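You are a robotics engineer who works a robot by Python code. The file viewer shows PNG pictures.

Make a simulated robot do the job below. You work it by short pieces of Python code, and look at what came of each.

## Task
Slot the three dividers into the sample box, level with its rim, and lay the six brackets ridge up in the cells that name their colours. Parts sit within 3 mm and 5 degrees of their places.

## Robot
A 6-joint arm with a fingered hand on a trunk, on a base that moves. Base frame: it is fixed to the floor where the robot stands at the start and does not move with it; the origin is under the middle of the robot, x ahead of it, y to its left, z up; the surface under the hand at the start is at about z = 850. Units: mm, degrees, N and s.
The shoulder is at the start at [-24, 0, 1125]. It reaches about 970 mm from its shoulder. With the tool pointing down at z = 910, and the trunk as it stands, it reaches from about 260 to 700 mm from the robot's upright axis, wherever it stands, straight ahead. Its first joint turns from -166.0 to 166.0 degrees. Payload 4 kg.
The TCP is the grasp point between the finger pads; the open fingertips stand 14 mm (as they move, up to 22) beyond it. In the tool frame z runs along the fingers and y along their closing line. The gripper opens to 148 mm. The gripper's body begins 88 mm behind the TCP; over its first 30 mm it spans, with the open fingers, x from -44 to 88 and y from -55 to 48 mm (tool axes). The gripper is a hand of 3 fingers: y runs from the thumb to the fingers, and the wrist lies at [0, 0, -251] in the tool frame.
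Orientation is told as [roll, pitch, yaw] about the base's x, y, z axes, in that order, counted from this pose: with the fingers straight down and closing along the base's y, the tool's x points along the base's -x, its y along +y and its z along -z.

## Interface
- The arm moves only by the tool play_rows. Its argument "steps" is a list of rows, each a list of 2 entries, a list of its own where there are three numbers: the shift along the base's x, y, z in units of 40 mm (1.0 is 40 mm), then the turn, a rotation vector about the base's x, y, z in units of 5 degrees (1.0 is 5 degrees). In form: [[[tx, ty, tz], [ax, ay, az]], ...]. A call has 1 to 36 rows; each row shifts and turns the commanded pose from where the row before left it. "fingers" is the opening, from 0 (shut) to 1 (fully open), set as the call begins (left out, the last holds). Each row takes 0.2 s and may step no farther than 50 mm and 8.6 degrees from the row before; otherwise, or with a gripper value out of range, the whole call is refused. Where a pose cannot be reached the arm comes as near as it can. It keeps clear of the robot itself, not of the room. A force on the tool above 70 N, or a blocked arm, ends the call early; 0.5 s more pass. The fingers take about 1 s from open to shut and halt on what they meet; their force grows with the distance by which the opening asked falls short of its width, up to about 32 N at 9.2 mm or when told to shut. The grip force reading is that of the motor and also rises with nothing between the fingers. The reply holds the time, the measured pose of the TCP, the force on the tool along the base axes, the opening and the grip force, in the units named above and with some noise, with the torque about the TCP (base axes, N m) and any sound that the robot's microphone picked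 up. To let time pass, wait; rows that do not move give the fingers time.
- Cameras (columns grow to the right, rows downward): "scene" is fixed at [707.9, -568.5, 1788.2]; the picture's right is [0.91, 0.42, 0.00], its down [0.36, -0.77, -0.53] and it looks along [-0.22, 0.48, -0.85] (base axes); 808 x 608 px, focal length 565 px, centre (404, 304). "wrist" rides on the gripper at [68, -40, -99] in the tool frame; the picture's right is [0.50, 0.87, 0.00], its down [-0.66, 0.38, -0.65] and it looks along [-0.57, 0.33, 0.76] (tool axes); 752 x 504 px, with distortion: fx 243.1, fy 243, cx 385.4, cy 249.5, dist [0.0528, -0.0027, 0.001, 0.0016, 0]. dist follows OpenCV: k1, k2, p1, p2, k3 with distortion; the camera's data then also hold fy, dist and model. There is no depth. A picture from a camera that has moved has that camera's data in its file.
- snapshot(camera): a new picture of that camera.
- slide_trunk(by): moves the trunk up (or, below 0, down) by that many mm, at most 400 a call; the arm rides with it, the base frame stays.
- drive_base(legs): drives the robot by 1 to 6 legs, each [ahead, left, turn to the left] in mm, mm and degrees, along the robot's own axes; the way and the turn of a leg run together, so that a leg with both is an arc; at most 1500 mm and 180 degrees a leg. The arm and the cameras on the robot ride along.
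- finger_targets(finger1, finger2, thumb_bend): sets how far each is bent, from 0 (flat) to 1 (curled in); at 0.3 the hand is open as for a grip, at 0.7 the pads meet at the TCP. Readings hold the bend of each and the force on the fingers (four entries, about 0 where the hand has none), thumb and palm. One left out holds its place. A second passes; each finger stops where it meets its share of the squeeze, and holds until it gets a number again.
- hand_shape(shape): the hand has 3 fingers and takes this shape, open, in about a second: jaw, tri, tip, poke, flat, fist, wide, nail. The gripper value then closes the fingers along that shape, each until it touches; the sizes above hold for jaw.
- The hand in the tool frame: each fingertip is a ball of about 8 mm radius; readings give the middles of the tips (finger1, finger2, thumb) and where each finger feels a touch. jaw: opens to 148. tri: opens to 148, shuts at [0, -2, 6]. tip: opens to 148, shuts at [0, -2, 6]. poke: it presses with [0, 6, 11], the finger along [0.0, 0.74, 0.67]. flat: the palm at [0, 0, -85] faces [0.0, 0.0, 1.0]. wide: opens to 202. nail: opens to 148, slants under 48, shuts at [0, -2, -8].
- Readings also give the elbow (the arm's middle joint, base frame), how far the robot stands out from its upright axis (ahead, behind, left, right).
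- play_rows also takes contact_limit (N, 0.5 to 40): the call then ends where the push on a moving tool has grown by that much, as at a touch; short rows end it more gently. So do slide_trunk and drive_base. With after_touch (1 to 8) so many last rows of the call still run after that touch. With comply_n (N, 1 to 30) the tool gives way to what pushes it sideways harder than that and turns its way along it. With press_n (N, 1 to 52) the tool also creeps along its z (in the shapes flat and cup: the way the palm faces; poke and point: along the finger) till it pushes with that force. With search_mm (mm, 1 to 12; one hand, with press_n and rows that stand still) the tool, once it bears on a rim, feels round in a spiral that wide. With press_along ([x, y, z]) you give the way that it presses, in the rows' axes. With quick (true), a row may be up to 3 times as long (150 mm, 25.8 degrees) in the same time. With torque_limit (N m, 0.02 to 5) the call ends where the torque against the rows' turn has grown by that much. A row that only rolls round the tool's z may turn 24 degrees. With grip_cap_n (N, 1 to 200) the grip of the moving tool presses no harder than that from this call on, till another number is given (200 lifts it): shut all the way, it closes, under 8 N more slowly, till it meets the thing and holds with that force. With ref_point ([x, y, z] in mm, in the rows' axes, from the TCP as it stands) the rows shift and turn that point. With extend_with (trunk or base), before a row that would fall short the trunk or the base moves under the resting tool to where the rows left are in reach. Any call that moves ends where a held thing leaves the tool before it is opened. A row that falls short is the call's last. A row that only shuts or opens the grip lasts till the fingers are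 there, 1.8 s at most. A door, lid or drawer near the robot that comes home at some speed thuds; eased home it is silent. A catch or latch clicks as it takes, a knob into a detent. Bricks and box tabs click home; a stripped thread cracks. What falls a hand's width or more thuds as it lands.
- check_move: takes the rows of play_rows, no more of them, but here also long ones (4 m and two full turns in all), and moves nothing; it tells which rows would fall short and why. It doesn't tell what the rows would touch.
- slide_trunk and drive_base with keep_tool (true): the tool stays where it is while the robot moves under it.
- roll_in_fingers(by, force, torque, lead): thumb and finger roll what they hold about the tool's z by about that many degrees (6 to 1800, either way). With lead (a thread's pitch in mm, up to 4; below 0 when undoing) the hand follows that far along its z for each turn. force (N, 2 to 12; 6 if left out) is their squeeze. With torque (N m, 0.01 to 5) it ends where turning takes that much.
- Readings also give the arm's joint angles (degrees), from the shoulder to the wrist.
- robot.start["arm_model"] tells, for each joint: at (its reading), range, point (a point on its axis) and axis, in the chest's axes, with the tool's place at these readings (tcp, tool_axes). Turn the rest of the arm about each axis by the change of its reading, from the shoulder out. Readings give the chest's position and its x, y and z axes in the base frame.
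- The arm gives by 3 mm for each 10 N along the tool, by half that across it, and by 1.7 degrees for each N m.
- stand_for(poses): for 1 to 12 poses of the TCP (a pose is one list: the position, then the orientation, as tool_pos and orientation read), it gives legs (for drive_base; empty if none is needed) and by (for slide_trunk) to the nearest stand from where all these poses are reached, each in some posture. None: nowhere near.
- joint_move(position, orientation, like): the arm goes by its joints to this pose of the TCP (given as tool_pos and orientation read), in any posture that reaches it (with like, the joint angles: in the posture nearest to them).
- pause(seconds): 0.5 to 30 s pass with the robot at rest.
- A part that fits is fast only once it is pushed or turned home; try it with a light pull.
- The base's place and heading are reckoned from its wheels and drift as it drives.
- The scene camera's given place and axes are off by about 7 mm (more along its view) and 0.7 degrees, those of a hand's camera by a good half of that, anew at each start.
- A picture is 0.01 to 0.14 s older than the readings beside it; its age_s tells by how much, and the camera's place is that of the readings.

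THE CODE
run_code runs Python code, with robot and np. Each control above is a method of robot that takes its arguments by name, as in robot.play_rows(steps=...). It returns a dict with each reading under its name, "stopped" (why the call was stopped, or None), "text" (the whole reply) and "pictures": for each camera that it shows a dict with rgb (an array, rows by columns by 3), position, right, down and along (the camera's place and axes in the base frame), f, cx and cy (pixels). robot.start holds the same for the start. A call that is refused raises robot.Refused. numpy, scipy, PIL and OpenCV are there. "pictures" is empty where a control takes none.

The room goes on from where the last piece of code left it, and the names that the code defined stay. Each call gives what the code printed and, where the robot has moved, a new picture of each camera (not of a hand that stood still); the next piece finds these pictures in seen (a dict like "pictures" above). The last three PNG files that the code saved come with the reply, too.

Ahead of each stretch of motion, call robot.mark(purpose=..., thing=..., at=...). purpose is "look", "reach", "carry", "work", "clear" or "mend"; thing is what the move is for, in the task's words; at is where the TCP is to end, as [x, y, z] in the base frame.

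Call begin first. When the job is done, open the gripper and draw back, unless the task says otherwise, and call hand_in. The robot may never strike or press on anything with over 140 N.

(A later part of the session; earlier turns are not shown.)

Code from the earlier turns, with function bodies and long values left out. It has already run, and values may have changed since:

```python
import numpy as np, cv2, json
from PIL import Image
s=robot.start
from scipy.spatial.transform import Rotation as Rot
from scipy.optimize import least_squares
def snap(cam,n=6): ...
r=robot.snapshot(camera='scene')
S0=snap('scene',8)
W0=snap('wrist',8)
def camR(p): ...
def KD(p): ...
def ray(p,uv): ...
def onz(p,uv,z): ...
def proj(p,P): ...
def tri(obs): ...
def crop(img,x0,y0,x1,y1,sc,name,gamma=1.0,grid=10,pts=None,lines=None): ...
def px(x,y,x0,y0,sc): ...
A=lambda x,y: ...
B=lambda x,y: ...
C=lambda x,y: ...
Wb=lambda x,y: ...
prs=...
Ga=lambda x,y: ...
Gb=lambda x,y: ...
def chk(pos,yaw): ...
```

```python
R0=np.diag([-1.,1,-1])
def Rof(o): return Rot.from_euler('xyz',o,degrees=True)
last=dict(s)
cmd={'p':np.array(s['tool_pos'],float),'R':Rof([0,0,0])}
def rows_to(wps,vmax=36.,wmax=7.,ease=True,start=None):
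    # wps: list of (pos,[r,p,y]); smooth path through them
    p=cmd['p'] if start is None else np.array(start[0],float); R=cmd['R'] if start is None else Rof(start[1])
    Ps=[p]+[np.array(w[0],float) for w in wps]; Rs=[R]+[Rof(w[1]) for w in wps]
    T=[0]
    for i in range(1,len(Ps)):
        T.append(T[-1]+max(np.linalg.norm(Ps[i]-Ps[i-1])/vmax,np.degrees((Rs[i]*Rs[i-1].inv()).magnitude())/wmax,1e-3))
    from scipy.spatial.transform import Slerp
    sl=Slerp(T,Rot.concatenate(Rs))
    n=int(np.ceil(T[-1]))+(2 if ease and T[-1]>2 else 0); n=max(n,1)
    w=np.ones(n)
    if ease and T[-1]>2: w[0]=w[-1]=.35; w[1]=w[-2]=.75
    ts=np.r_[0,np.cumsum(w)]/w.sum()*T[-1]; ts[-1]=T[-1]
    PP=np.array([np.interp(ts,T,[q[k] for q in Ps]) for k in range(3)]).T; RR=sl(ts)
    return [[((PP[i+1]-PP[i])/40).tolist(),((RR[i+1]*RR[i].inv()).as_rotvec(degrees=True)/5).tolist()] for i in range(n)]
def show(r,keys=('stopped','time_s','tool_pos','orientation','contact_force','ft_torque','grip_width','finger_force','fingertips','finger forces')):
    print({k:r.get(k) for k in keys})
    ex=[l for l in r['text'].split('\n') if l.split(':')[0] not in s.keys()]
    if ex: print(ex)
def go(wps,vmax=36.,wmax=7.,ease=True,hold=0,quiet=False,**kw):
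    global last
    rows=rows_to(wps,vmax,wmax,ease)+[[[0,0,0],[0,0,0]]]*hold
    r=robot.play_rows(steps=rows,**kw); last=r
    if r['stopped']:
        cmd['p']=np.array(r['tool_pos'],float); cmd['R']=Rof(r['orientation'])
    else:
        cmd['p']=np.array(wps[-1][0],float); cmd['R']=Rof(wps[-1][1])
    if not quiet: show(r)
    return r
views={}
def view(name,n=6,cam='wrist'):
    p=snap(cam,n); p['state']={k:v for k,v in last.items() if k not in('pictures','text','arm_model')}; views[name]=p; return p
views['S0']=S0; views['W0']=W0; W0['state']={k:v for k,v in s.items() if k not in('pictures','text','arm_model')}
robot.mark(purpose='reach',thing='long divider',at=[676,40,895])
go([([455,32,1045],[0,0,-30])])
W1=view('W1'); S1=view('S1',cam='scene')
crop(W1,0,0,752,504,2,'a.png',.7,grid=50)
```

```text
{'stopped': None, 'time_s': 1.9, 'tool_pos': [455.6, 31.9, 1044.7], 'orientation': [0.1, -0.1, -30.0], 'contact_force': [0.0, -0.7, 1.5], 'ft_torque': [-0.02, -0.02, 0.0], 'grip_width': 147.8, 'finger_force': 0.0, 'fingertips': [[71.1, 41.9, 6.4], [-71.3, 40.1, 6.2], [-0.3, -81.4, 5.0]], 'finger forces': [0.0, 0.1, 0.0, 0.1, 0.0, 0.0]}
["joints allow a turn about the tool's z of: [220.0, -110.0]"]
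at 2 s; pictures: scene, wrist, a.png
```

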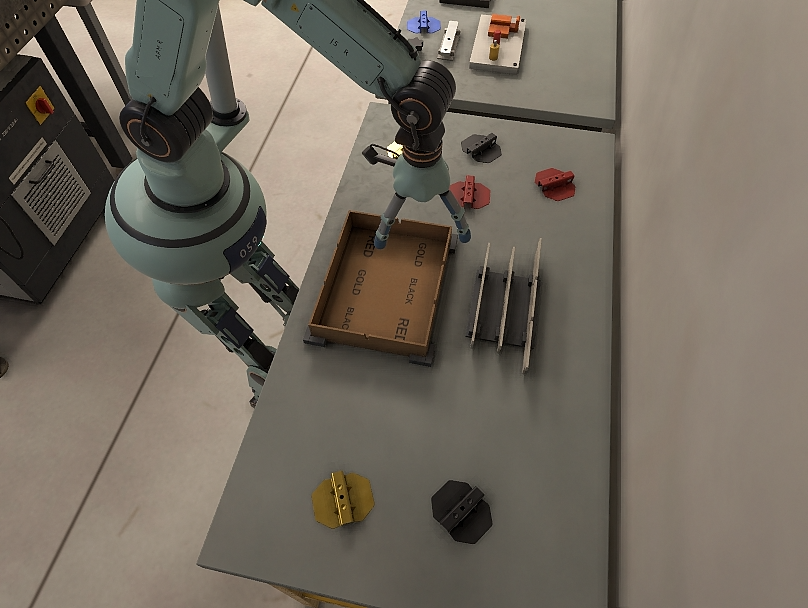

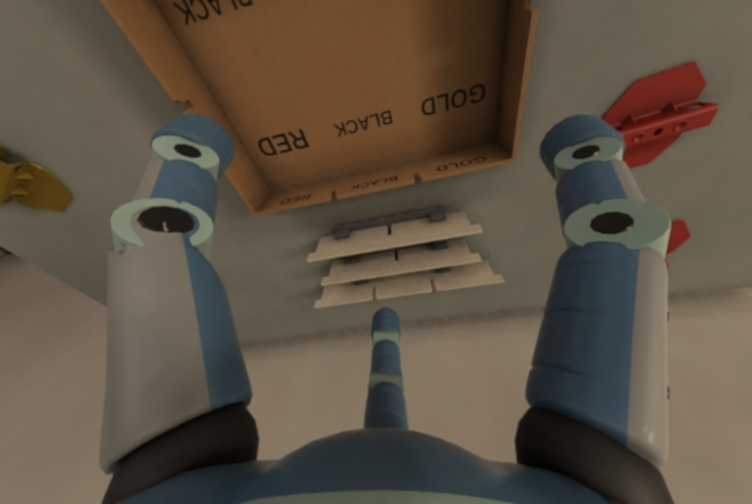

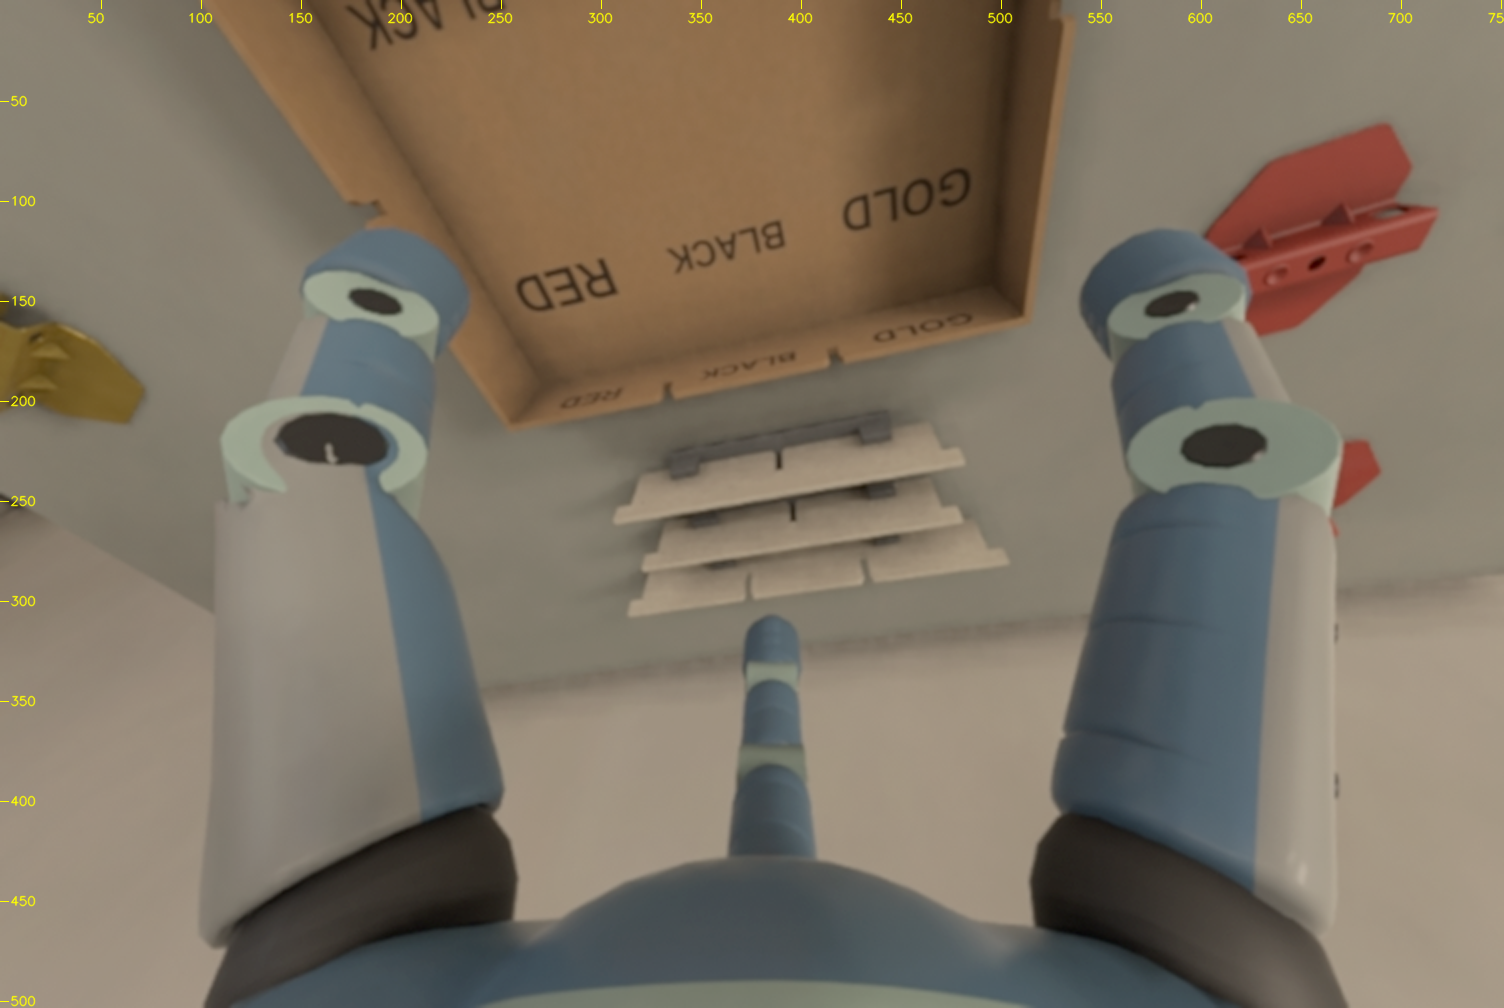

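```python
go([([580,36,992],[0,0,-58])])
W2=view('W2'); S2=view('S2',cam='scene')
crop(W2,0,0,752,504,2,'a.png',.7,grid=50)
```

```text
{'stopped': None, 'time_s': 3.8, 'tool_pos': [580.2, 35.9, 990.2], 'orientation': [-0.2, 0.3, -58.1], 'contact_force': [0.1, -0.1, 0.0], 'ft_torque': [-0.01, 0.02, 0.0], 'grip_width': 147.8, 'finger_force': 0.1, 'fingertips': [[71.1, 41.9, 6.4], [-71.3, 40.1, 6.2], [-0.3, -81.4, 5.0]], 'finger forces': [0.0, 0.0, 0.1, 0.0, 0.1, 0.0]}
["joints allow a turn about the tool's z of: [200.0, -140.0]"]
at 4 s; pictures: scene, wrist, a.png
```

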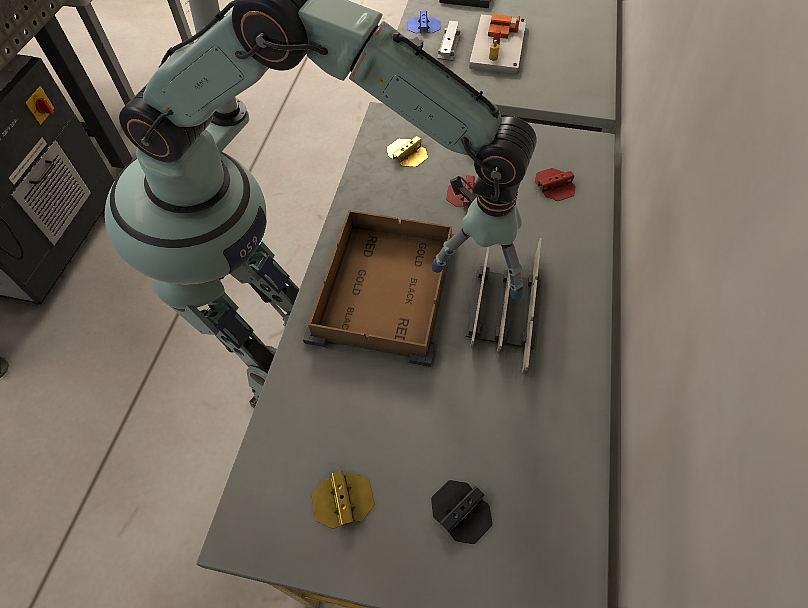

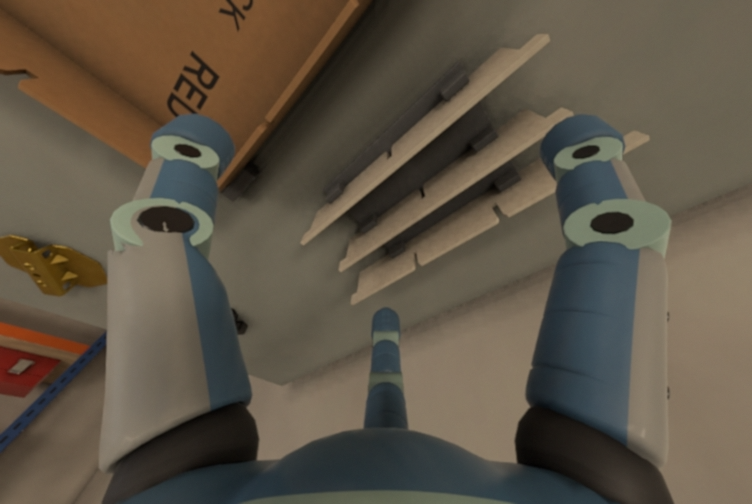

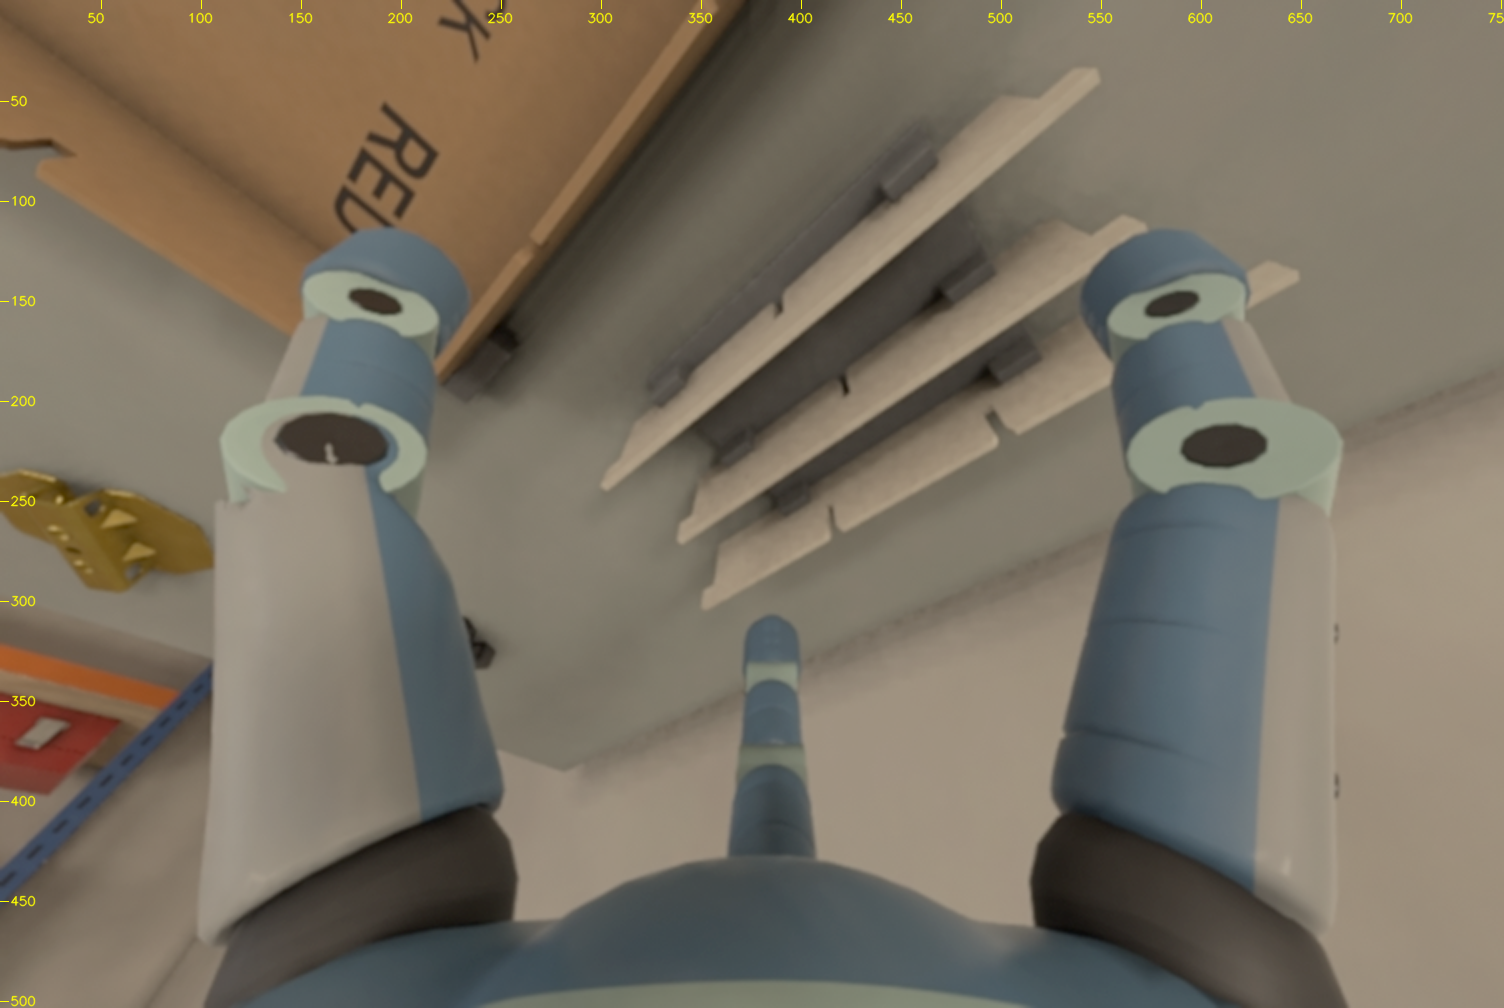

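```python
crop(W1,235,70,535,320,5,'a.png',.7)
crop(W2,290,20,660,315,4,'b.png',.7)
crop(W2,0,0,380,210,4,'c.png',.7)
```

```text
at 4 s; pictures: a.png, b.png, c.png
```

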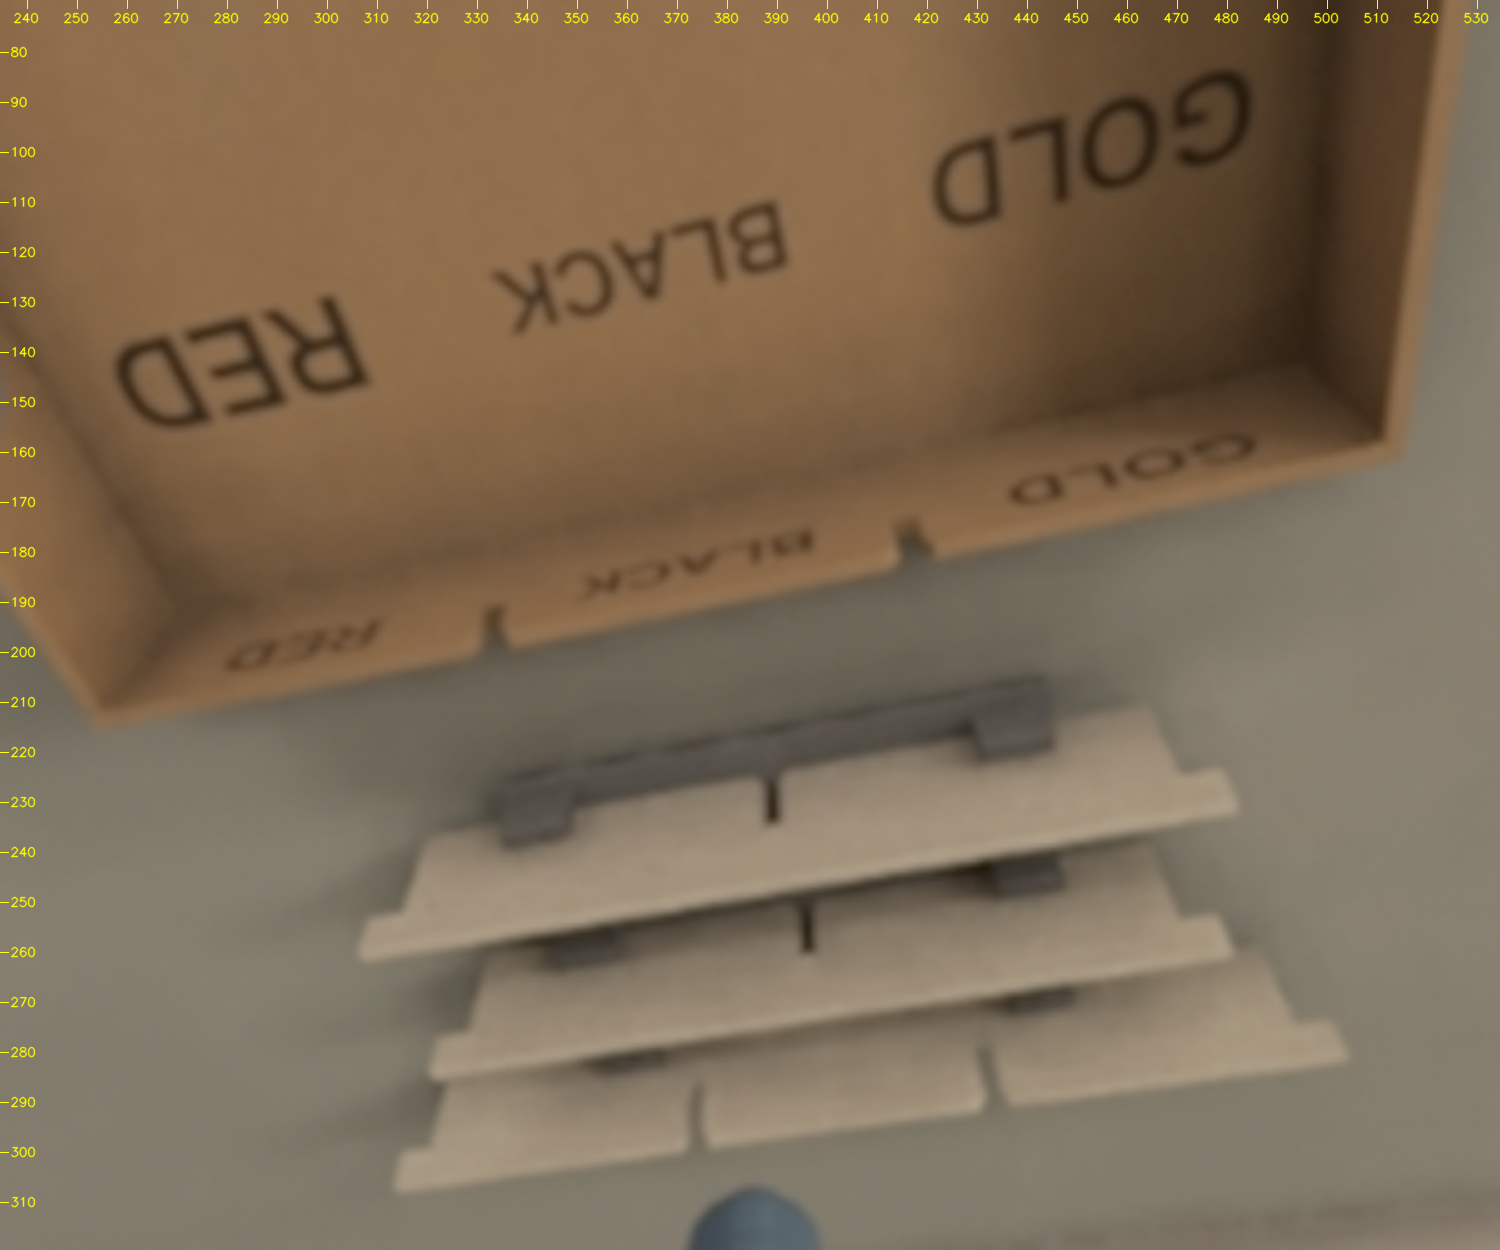

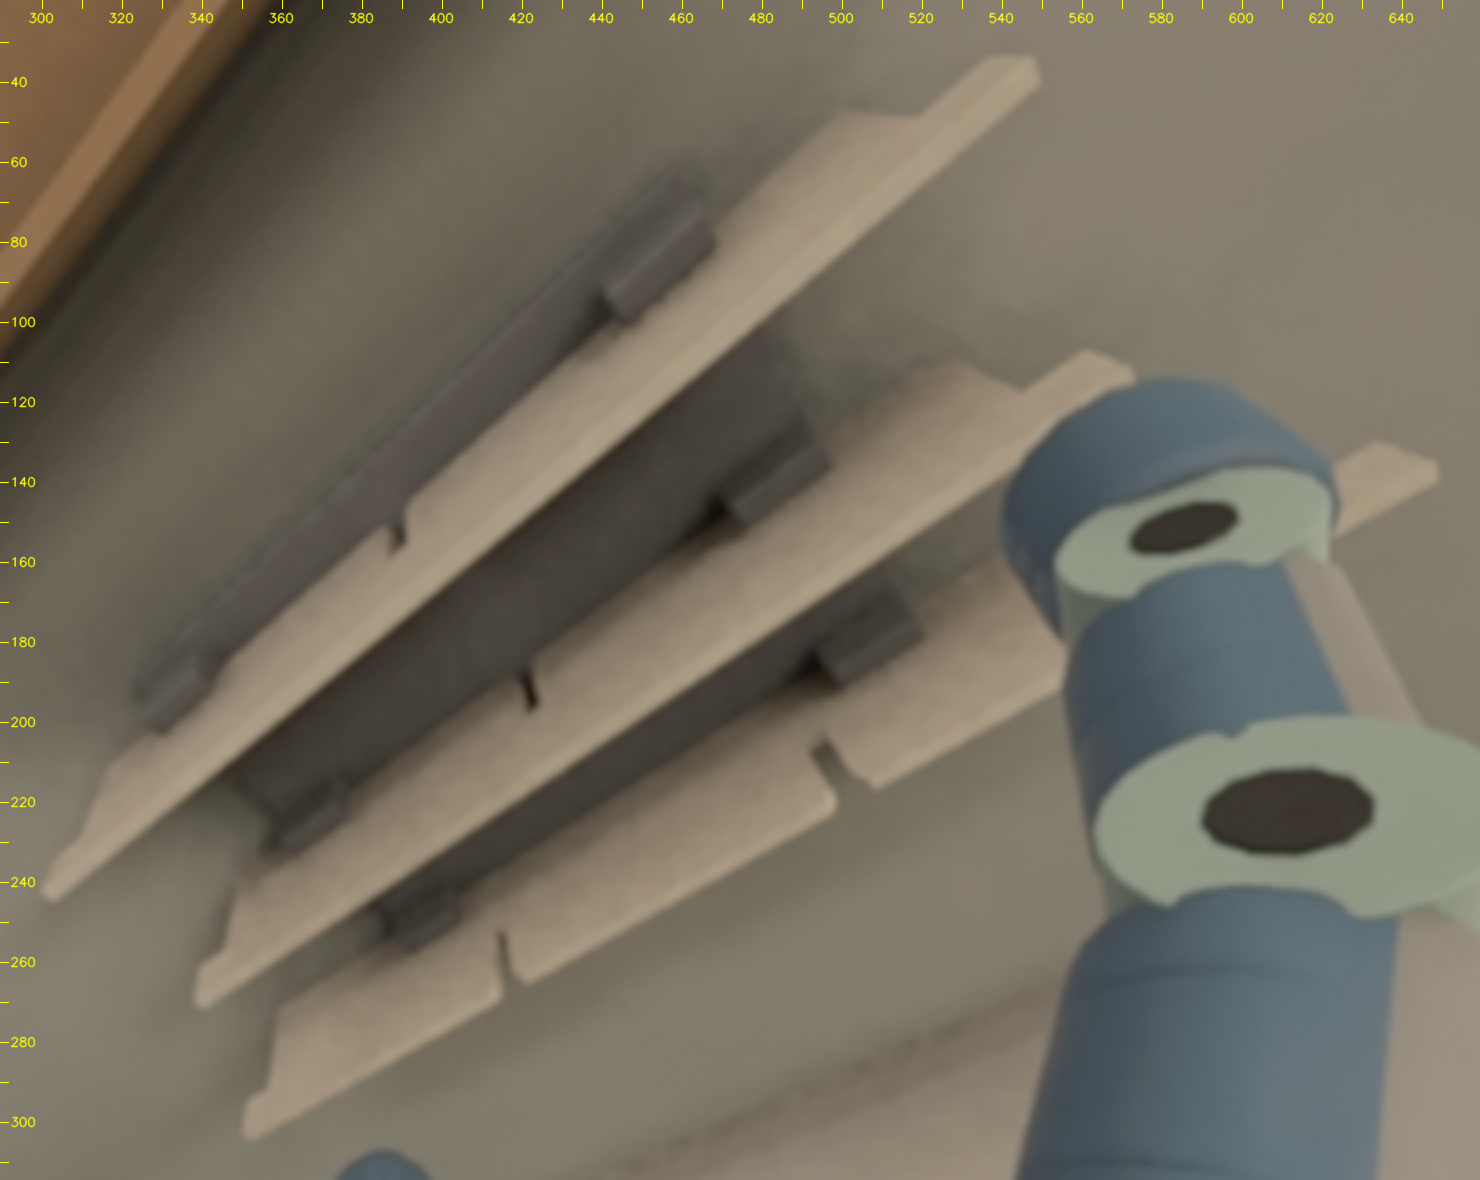

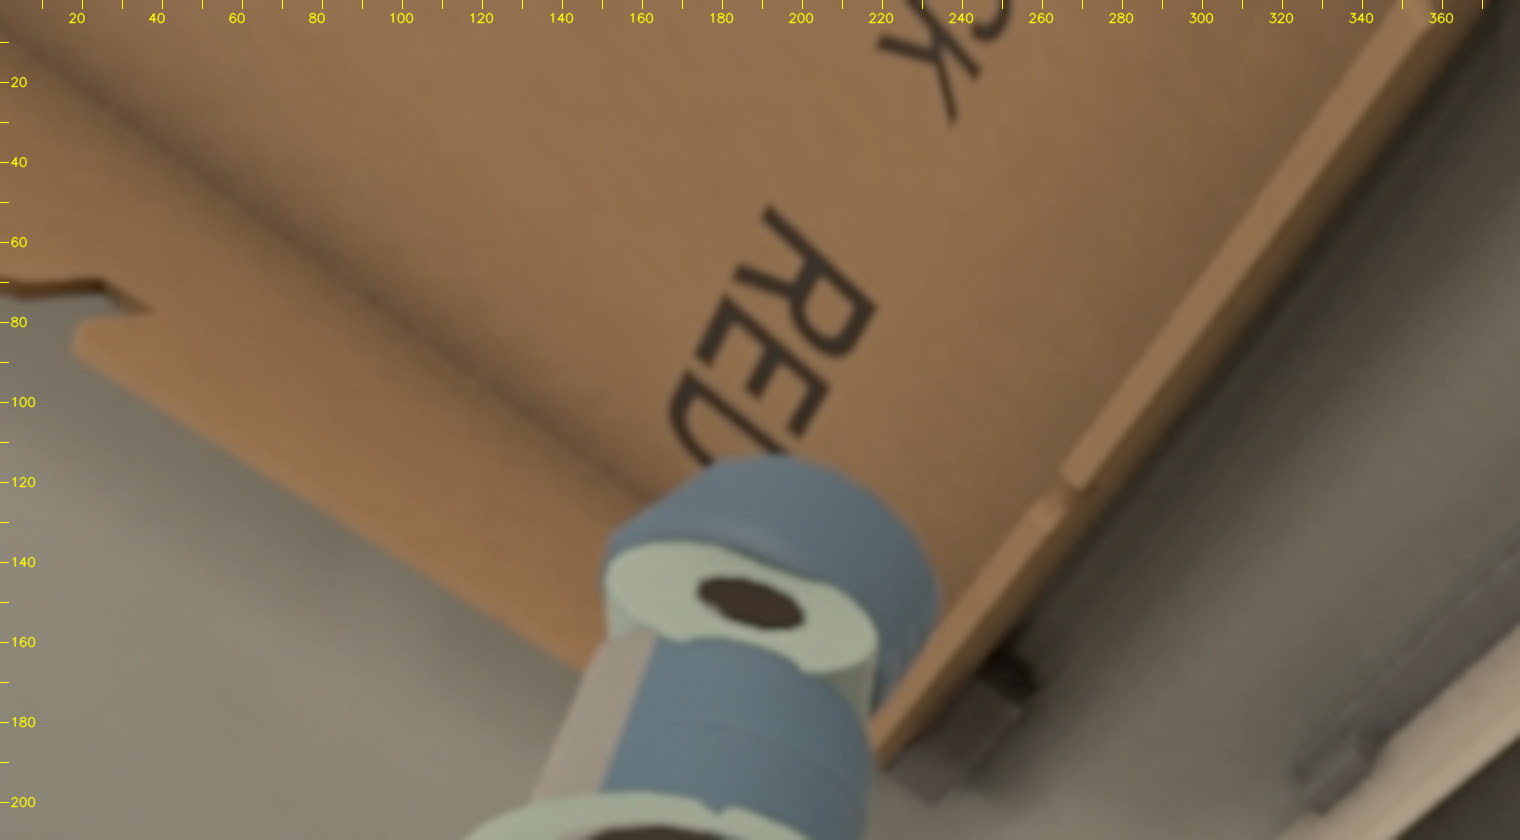

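```python
D1=lambda x,y:px(x,y,235,70,5); E2=lambda x,y:px(x,y,290,20,4); F2=lambda x,y:px(x,y,0,0,4); G0=lambda x,y:px(x,y,170,0,4)
# parameter store: name -> [value, prior mean, prior sigma]
PR={}
def par(n,v,sg): PR[n]=[float(v),float(v),sg]
for k in 'xyz':
    par('wt'+k,0,2.5);par('wr'+k,0,.3);par('st'+k,0,6);par('sr'+k,0,.6)
par('bx',410,50);par('by',-20,50);par('bth',13,5);par('Wo',109,20);par('Lo',140,20);par('tw',4,.7);par('zr',900,30);par('zf',854,30);par('nv',46,5);par('nd',12,5)
par('t',4,.7);par('Ls',115,10);par('Ll',145,10);par('Bs',104,10);par('Bl',135,10);par('H',50,10);par('th',12,5);par('zt',905,30);par('sd',25,8)
for n,(x,y) in {'s1':(585,20),'s2':(634,31),'l':(682,42)}.items():
    par(n+'x',x,50);par(n+'y',y,50);par(n+'a',13,5)
def addview(n):
    for k in 'xyz': par(n+'t'+k,0,.3);par(n+'r'+k,0,.08)
for n in('W0','W1','W2'): addview(n)
def V(): return {k:v[0] for k,v in PR.items()}
def cam(n,q=None):
    q=q or V(); p=dict(views[n]); R=camR(p)
    g=lambda a:np.array([q[a+k] for k in 'xyz'])
    if n[0]=='S':
        pos=p['position']+R@g('st'); R=R@Rot.from_rotvec(g('sr'),degrees=True).as_matrix()
    else:
        pos=p['position']+R@g('wt'); R=R@Rot.from_rotvec(g('wr'),degrees=True).as_matrix()
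        if n+'tx' in q:
            pos=pos+g(n+'t'); R=Rot.from_rotvec(g(n+'r'),degrees=True).as_matrix()@R
    p.update(position=pos,right=R[:,0],down=R[:,1],along=R[:,2]); return p
def Rz(a): a=np.radians(a); return np.array([[np.cos(a),-np.sin(a),0],[np.sin(a),np.cos(a),0],[0,0,1]])
def bx(q,u,v,z): return np.array([q['bx'],q['by'],0])+Rz(q['bth'])@[u,v,z]
def dv(q,n,u,v,dz): return np.array([q[n+'x'],q[n+'y'],q['zt']])+Rz(q[n+'a'])@[u,v,dz]
def ev(e,q): return eval(e,{'bx':lambda *a:bx(q,*a),'dv':lambda *a:dv(q,*a),'np':np},{k:v for k,v in q.items() if k not in('bx',)})
OBS=[]
def ob(vw,e,uv,sg=.6): OBS.append((vw,compile(e,'e','eval'),np.array(uv),sg,e))
for e,uv in {'bx(-Wo,Lo,zr)':A(379,73),'bx(Wo,Lo,zr)':A(1100,184),'bx(Wo,-Lo,zr)':A(922,1024),'bx(-Wo,-Lo,zr)':A(92,877),
 'bx(0,Lo,zr)':A(730,127),'bx(Wo-tw/2,nv,zr)':A(1040,440),'bx(Wo-tw/2,-nv,zr)':A(981,712),'bx(-Wo+tw/2,nv,zr)':A(298,318),'bx(-Wo+tw/2,-nv,zr)':A(207,583),'bx(0,-Lo+tw/2,zr)':A(498,948),
 'bx(-Wo+tw,Lo-tw,zf)':A(403,187),
 "dv('s1',0,Ls,0)":B(273,142),"dv('s1',0,-Ls,0)":B(143,925),"dv('s2',0,Ls,0)":B(472,174),"dv('s2',0,-Ls,0)":B(367,965),"dv('l',0,-Ll,0)":B(576,1135),"dv('l',0,Ll,0)":B(687,102),"dv('l',0,nv,0)":B(654,425),"dv('l',0,-nv,0)":B(616,750)}.items(): ob('S0',e,uv)
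for e,uv in {'bx(Wo,Lo,zr)':C(1412,425),'bx(-Wo,Lo,zr)':G0(1322,370),'bx(Wo,nv,zr)':C(1003,330),'bx(Wo,-nv,zr)':C(555,218),'bx(-Wo+tw/2,nv,zr)':G0(963,236),'bx(-Wo+tw/2,-nv,zr)':G0(551,62),'bx(0,Lo,zr)':G0(1114,757),
 "dv('s1',t/2,Ls,0)":C(1194,638),"dv('s1',t/2,-Ls,0)":C(204,436),"dv('s2',t/2,Ls,0)":C(1140,754),"dv('s2',t/2,-Ls,0)":C(216,582),"dv('l',t/2,-Ll,0)":C(87,686),"dv('l',t/2,nv,0)":C(855,818),"dv('l',t/2,-nv,0)":C(510,758),
 "dv('s1',-t/2,Ls,-th)":C(1192,588),"dv('s1',-t/2,-Ls,-th)":C(233,382),"dv('s1',-t/2,Bs,-H)":C(1155,490),"dv('s1',-t/2,-Bs,-H)":C(338,302),"dv('s1',-t/2,0,-H+sd)":C(754,464),"dv('s2',-t/2,0,-H+sd)":C(728,597)}.items(): ob('W0',e,uv)
for e,uv in {'bx(Wo,Lo,zr)':D1(1402,457),'bx(Wo,-Lo,zr)':D1(99,731),'bx(Wo,nv,zr)':D1(917,565),'bx(Wo,-nv,zr)':D1(495,653),'bx(Wo-tw,Lo-tw,zf)':D1(1303,363),
 "dv('s1',t/2,Ls,0)":D1(1240,812),"dv('s1',t/2,-Ls,0)":D1(358,962),"dv('s2',t/2,Ls,0)":D1(1235,957),"dv('s2',t/2,-Ls,0)":D1(428,1081),"dv('l',t/2,-Ll,0)":D1(394,1193),"dv('l',t/2,Ll,0)":D1(1351,1060),"dv('l',t/2,nv,0)":D1(995,1109),"dv('l',t/2,-nv,0)":D1(697,1150),
 "dv('s1',-t/2,Ls,-th)":D1(1222,768),"dv('s1',-t/2,-Ls,-th)":D1(369,917),"dv('s1',-t/2,Bs,-H)":D1(1150,706),"dv('s1',-t/2,-Bs,-H)":D1(428,838),"dv('s1',-t/2,0,-H+sd)":D1(772,824),"dv('s2',-t/2,0,-H+sd)":D1(808,953),
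 "dv('l',-t/2,Bl,-th)":D1(1293,1024),"dv('l',-t/2,-Bl,-th)":D1(432,1148),"dv('l',-t/2,Bl,-H)":D1(1262,950)}.items(): ob('W1',e,uv)
for e,uv in {'bx(Wo,-Lo,zr)':F2(884,768),'bx(Wo-tw/2,-nv,zr)':F2(1062,494),'bx(0,-Lo+tw,zr-nd)':F2(130,295),
 "dv('s1',t/2,Ls,0)":E2(1042,82),"dv('s1',-t/2,Ls,0)":E2(1034,56),"dv('s1',t/2,-Ls,0)":E2(52,902),"dv('s2',t/2,-Ls,0)":E2(203,1009),"dv('l',t/2,-Ll,0)":E2(249,1142),"dv('l',t/2,Ll,0)":E2(1440,477),"dv('l',t/2,nv,0)":E2(856,800),"dv('l',t/2,-nv,0)":E2(514,991),
 "dv('s1',-t/2,Ls,-th)":E2(988,57),"dv('s1',-t/2,Bs,-H)":E2(843,110),"dv('s1',-t/2,Bs,-th)":E2(917,118),"dv('s2',-t/2,Ls,-th)":E2(1087,349),"dv('s2',-t/2,Bs,-th)":E2(1025,389),"dv('l',-t/2,Ll,-th)":E2(1378,441),"dv('l',-t/2,-Bl,-H)":E2(279,1008),"dv('l',-t/2,-Bl,-th)":E2(267,1090)}.items(): ob('W2',e,uv)
# letter corners on the floor
for nm,(u,v),os_ in [('Ra',(70,-65),{'S0':A(795,838),'W0':G0(485,689),'W1':D1(368,382),'W2':F2(872,306)}),
 ('Rb',(50,-65),{'S0':A(731,826),'W0':G0(487,642),'W1':D1(326,297),'W2':F2(766,208)}),
 ('Lf',(50,85),{'S0':A(849,398),'W0':G0(907,769),'W1':D1(1054,122)}),
 ('Ln',(-60,0),{'S0':A(415,597),'W0':G0(725,350)}),
 ('Rn',(-40,115),{'S0':A(574,261),'W0':G0(1098,549)})]:
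    par(nm+'u',u,50);par(nm+'v',v,50)
    for vw,uv in os_.items(): ob(vw,f'bx({nm}u,{nm}v,zf)',uv,.8)
EOBS=[]
def solve(free=None,verbose=True,obs=None,eobs=None):
    obs=OBS if obs is None else obs; eobs=EOBS if eobs is None else eobs
    names=[k for k in PR if free is None or k in free]; q0=V()
    def res(x):
        q=dict(q0); q.update(zip(names,x)); cs={}; out=[]
        by={}
        for o in obs: by.setdefault(o[0],[]).append(o)
        for vw,os_ in by.items():
            c=cs.setdefault(vw,cam(vw,q))
            uv=proj(c,[ev(o[1],q) for o in os_])
            out.append(((uv-[o[2] for o in os_])/np.array([o[3] for o in os_])[:,None]).ravel())
        for vw,ea,eb,dirs,sg,tag in eobs:
            if vw not in cs: cs[vw]=cam(vw,q)
            c=cs[vw]; Rm=np.array([c['right'],c['down'],c['along']])
            a=Rm@(ev(ea,q)-c['position']); b=Rm@(ev(eb,q)-c['position'])
            n=np.cross(a,b); n/=np.linalg.norm(n[:2])
            out.append(dirs@n*c['f']/sg)
        out.append(np.array([(q[k]-PR[k][1])/PR[k][2] for k in names]))
        return np.concatenate(out)
    r=least_squares(res,[PR[k][0] for k in names],loss='soft_l1',f_scale=1.5,x_scale=[min(PR[k][2],2) for k in names])
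    cov=np.linalg.inv(r.jac.T@r.jac); sd=np.sqrt(np.diag(cov))
    for k,v in zip(names,r.x): PR[k][0]=v
    if verbose:
        print('rms',np.sqrt(np.mean(r.fun**2)))
        print(', '.join(f'{k}={v:.2f}({e:.2f})' for k,v,e in zip(names,r.x,sd) if k[0]!='W' or k=='Wo'))
solve()
q=V()
for o in OBS:
    e=proj(cam(o[0]),ev(o[1],q))[0]-o[2]
    if np.abs(e).max()>1.0: print(o[0],o[4],e)
```

```text
rms 2.011558144729741
wtx=-1.17(1.60), wrx=-0.04(0.15), stx=0.97(4.09), srx=1.02(0.22), wty=2.45(2.39), wry=0.12(0.20), sty=2.37(4.25), sry=-0.18(0.22), wtz=2.61(2.45), wrz=-0.21(0.22), stz=-3.48(4.60), srz=0.23(0.25), bx=400.63(1.18), by=-4.50(1.31), bth=13.00(0.27), Wo=109.72(0.61), Lo=142.48(0.81), tw=4.04(0.44), zr=900.69(3.50), zf=854.53(3.64), nv=46.88(0.32), nd=10.71(1.01), t=3.50(0.29), Ls=115.34(0.66), Ll=148.50(0.90), Bs=105.34(0.63), Bl=137.99(0.95), H=47.57(0.74), th=13.73(0.45), zt=903.13(3.47), sd=23.38(0.95), s1x=585.04(1.40), s1y=37.14(1.55), s1a=12.88(0.29), s2x=633.75(1.59), s2y=48.64(1.70), s2a=12.93(0.32), lx=682.54(1.79), ly=59.98(1.85), la=12.77(0.30), Rau=61.86(0.54), Rav=-67.49(0.69), Rbu=43.67(0.48), Rbv=-67.92(0.68), Lfu=46.38(0.71), Lfv=87.16(0.84), Lnu=-62.90(0.82), Lnv=-5.60(1.01), Rnu=-46.41(0.89), Rnv=121.47(1.19)
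S0 bx(0,-Lo+tw/2,zr) [ 1.  -0.8]
W1 bx(Wo,-Lo,zr) [ 1.4 -0.4]
W2 bx(Wo,-Lo,zr) [-14.   12.3]
W0 bx(Rbu,Rbv,zf) [-1.1 -0.3]
S0 bx(Lnu,Lnv,zf) [ 0.  -1.7]
at 4 s; pictures: none, as the robot has not moved
```

```python
OBS=[o for o in OBS if not((o[0]=='W2' and o[4]=='bx(Wo,-Lo,zr)') or 'Lnu' in o[4])]
OBS=[(o[0],o[1],o[2],max(o[3],.8),o[4]) for o in OBS]
from scipy.ndimage import map_coordinates, gaussian_filter
def handmask_open():
    m=np.zeros((504,752),np.uint8)
    for poly in ([(148,135),(175,110),(215,110),(238,145),(222,185),(218,250),(255,385),(262,450),(95,504),(104,250),(107,205),(132,192)],
                 [(537,145),(560,110),(600,110),(628,135),(648,195),(675,215),(672,504),(510,460),(522,385),(555,250),(552,185)],
                 [(368,320),(378,304),(394,304),(403,320),(412,430),(360,430)]):
        cv2.fillPoly(m,[np.array(poly,np.int32)],1)
    return cv2.dilate(m,np.ones((5,5),np.uint8))
MOPEN=handmask_open()
def lin(a): return (a/255.)**2.2
def feat(p,ch):
    a=p['rgb'].astype(float)
    if ch=='L': return a.mean(2)
    if ch=='C': return (a[...,0]-a[...,1])*3
def edge(vw,ea,eb,ch='L',pol=0,t0=.08,t1=.92,rng=2.,mask=None,minc=4,sg=.5,step=3,add=True):
    # pol: +1 if the feature rises along the image normal (left of a->b), 0 any
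    q=V(); c=cam(vw); a=ev(ea,q); b=ev(eb,q); F=feat(c,ch); Hh,Ww=F.shape
    ts=np.linspace(t0,t1,400); P=a+(b-a)*ts[:,None]
    dep=(P-c['position'])@c['along']; P=P[dep>.3*np.linalg.norm(P-c['position'],axis=1)]
    if len(P)<2: return []
    uv=proj(c,P); L=np.r_[0,np.cumsum(np.linalg.norm(np.diff(uv,axis=0),axis=1))]
    idx=np.unique(np.searchsorted(L,np.arange(0,L[-1],step))); idx=idx[idx<len(P)-1]
    out=[]; ss=np.arange(-rng-1.5,rng+1.51,.1)
    for i in idx:
        u=uv[i]
        if not(5<u[0]<Ww-6 and 5<u[1]<Hh-6): continue
        if mask is not None and mask[int(u[1]),int(u[0])]: continue
        d=uv[i+1]-uv[i]; d/=np.linalg.norm(d); n=np.array([d[1],-d[0]])
        pr=np.mean([map_coordinates(F,[u[1]+k*d[1]+ss*n[1],u[0]+k*d[0]+ss*n[0]],order=1) for k in(-1,0,1)],0)
        g=np.gradient(gaussian_filter(pr,5),.1); g=np.abs(g) if pol==0 else g*pol
        ok=np.abs(ss)<=rng; j=np.argmax(np.where(ok,g,-1e9))
        if g[j]<minc or abs(ss[j])>rng-.15: continue
        out.append(u+n*ss[j])
    if len(out)>=2 and add:
        K,Dd=KD(c); nn=cv2.undistortPointsIter(np.array(out).reshape(-1,1,2),K,Dd,None,None,(3,50,1e-9)).reshape(-1,2)
        EOBS.append((vw,compile(ea,'e','eval'),compile(eb,'e','eval'),np.c_[nn,np.ones(len(nn))],sg*max(1,np.sqrt(len(nn)/5)),(ea,eb,np.array(out))))
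    return out
def box_lines(q):
    L=[]
    for d in (0,q['tw']):
        a,b=q['Wo']-d,q['Lo']-d
        L.append([bx(q,*p,q['zr']) for p in((a,b),(a,-b),(-a,-b),(-a,b),(a,b))])
    L.append([bx(q,*p,q['zf']) for p in((a,b),(a,-b),(-a,-b),(-a,b),(a,b))])
    for sv in(1,-1):
        L.append([bx(q,0,sv*(q['Lo']-q['tw']),q['zr']-q['nd']),bx(q,0,sv*(q['Lo']-q['tw']),q['zr']),bx(q,0,sv*q['Lo'],q['zr'])])
        for su in(1,-1): L.append([bx(q,su*(q['Wo']-q['tw']),sv*q['nv'],q['zr']-q['nd']),bx(q,su*(q['Wo']-q['tw']),sv*q['nv'],q['zr']),bx(q,su*q['Wo'],sv*q['nv'],q['zr'])])
    return L
def div_lines(q,n,f=None,long=None):
    long=(n=='l') if long is None else long
    Lh,Bh=(q['Ll'],q['Bl']) if long else (q['Ls'],q['Bs']); L=[]
    f=f or (lambda *a:dv(q,n,*a))
    for u in(-q['t']/2,q['t']/2):
        L.append([f(u,*p) for p in((Lh,0),(Lh,-q['th']),(Bh,-q['th']),(Bh,-q['H']),(-Bh,-q['H']),(-Bh,-q['th']),(-Lh,-q['th']),(-Lh,0),(Lh,0))])
    u=-q['t']/2
    if long: L+=[[f(u,v,0),f(u,v,-q['sd'])] for v in(q['nv'],-q['nv'])]
    else: L.append([f(u,0,-q['H']),f(u,0,-q['H']+q['sd'])])
    return L
def plines(c,Ls):
    out=[]
    for L in Ls:
        for a,b in zip(L[:-1],L[1:]):
            P=np.array(a)+(np.array(b)-a)*np.linspace(0,1,25)[:,None]
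            P=P[(P-c['position'])@c['along']>.3*np.linalg.norm(P-c['position'],axis=1)]
            if len(P)>1: out.append(proj(c,P))
    return out
def epts(vw): 
    a=[e[5][2] for e in EOBS if e[0]==vw]
    return np.vstack(a) if a else None
def add_rack_edges(vw,mask,names=('s1','s2','l')):
    for n in names:
        Lh,Bh=('Ll','Bl') if n=='l' else('Ls','Bs')
        edge(vw,f"dv('{n}',t/2,-{Lh},0)",f"dv('{n}',t/2,{Lh},0)",mask=mask,minc=6,t0=.03,t1=.97)
        for sg_ in('','-'):
            edge(vw,f"dv('{n}',-t/2,{sg_}{Bh},-th)",f"dv('{n}',-t/2,{sg_}{Bh},-H)",mask=mask,t0=.15,t1=.7,step=2,rng=1.5) if n=='s1' or vw!='W0' else None
            edge(vw,f"dv('{n}',-t/2,{sg_}{Lh},0)",f"dv('{n}',-t/2,{sg_}{Lh},-th)",mask=mask,t0=.25,t1=.75,step=1.5,rng=1.5,sg=.8) if vw!='W0' or n=='s1' else None
def rim(vw,side,io,**kw):
    a,b=('Wo','Lo') if io=='o' else('(Wo-tw)','(Lo-tw)')
    e={'far':(f'{a},-{b}',f'{a},{b}'),'near':(f'-{a},-{b}',f'-{a},{b}'),'L':(f'-{a},{b}',f'{a},{b}'),'R':(f'-{a},-{b}',f'{a},-{b}')}[side]
    return edge(vw,f'bx({e[0]},zr)',f'bx({e[1]},zr)',**kw)
def edges0():
    for vw in('W0','W1','W2'): add_rack_edges(vw,MOPEN)
    for sd_ in('far','L','R'): 
        rim('W0',sd_,'o',ch='C',mask=MOPEN); rim('W1',sd_,'o',ch='C',mask=MOPEN)
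    rim('W0','near','i',mask=MOPEN); rim('W0','near','o',ch='C',mask=MOPEN); rim('W0','L','i',mask=MOPEN); rim('W1','L','i',mask=MOPEN)
    rim('W2','R','o',ch='C',mask=MOPEN); rim('W2','far','o',mask=MOPEN); rim('W2','far','i',mask=MOPEN)
    rim('S0','L','i',rng=1.2); rim('S0','near','i',rng=1.2); rim('S0','R','o',rng=1.2); rim('S0','far','i',rng=1.2)
for it in range(2):
    EOBS.clear(); edges0(); solve()
q=V()
allL=box_lines(q)+sum([div_lines(q,n) for n in('s1','s2','l')],[])
crop(W0,170,0,520,320,4,'a.png',.7,lines=plines(cam('W0'),allL))
crop(W1,150,0,550,320,4,'b.png',.7,lines=plines(cam('W1'),allL))
crop(W2,0,0,660,315,2,'c.png',.7,lines=plines(cam('W2'),allL))
```

```text
rms 0.2754185992010798
wtx=-1.65(1.53), wrx=-0.07(0.13), stx=0.60(4.12), srx=0.91(0.19), wty=2.70(2.42), wry=0.14(0.19), sty=-0.50(3.77), sry=-0.16(0.22), wtz=2.81(2.48), wrz=-0.16(0.21), stz=-1.20(4.27), srz=0.22(0.25), bx=400.47(1.14), by=-5.07(1.26), bth=12.98(0.27), Wo=109.59(0.54), Lo=142.31(0.72), tw=4.30(0.12), zr=903.20(3.53), zf=855.81(3.70), nv=46.40(0.35), nd=13.77(0.76), t=3.71(0.21), Ls=114.68(0.60), Ll=147.46(0.84), Bs=104.66(0.54), Bl=137.44(0.77), H=47.33(0.81), th=13.64(0.48), zt=904.34(3.52), sd=23.17(1.19), s1x=584.91(1.37), s1y=36.90(1.51), s1a=12.88(0.28), s2x=633.38(1.53), s2y=48.19(1.65), s2a=12.78(0.30), lx=681.73(1.75), ly=59.54(1.80), la=12.72(0.30), Rau=62.43(0.51), Rav=-66.70(0.65), Rbu=44.36(0.45), Rbv=-67.12(0.65), Lfu=46.80(0.71), Lfv=87.20(0.81), Lnu=-60.00(50.00), Lnv=0.00(50.00), Rnu=-45.85(0.86), Rnv=121.44(1.19)
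rms 0.2574826152203588
wtx=-1.05(1.36), wrx=-0.13(0.12), stx=0.33(4.00), srx=0.93(0.19), wty=2.15(2.27), wry=0.15(0.19), sty=-0.04(3.69), sry=-0.14(0.22), wtz=2.72(2.42), wrz=-0.17(0.21), stz=-2.97(4.12), srz=0.19(0.25), bx=400.28(1.12), by=-4.66(1.21), bth=12.98(0.26), Wo=109.86(0.50), Lo=142.73(0.62), tw=4.33(0.11), zr=902.47(3.31), zf=855.03(3.48), nv=46.49(0.35), nd=13.84(0.64), t=3.73(0.21), Ls=114.92(0.56), Ll=147.83(0.78), Bs=104.85(0.50), Bl=137.76(0.71), H=47.39(0.81), th=13.67(0.48), zt=903.78(3.31), sd=23.20(1.19), s1x=585.10(1.33), s1y=37.53(1.42), s1a=12.89(0.27), s2x=633.68(1.48), s2y=48.84(1.56), s2a=12.80(0.29), lx=682.21(1.68), ly=60.20(1.71), la=12.75(0.29), Rau=62.64(0.50), Rav=-66.77(0.63), Rbu=44.53(0.44), Rbv=-67.19(0.62), Lfu=46.95(0.70), Lfv=87.49(0.78), Lnu=-60.00(50.00), Lnv=0.00(50.00), Rnu=-45.91(0.86), Rnv=121.79(1.15)
at 4 s; pictures: a.png, b.png, c.png
```

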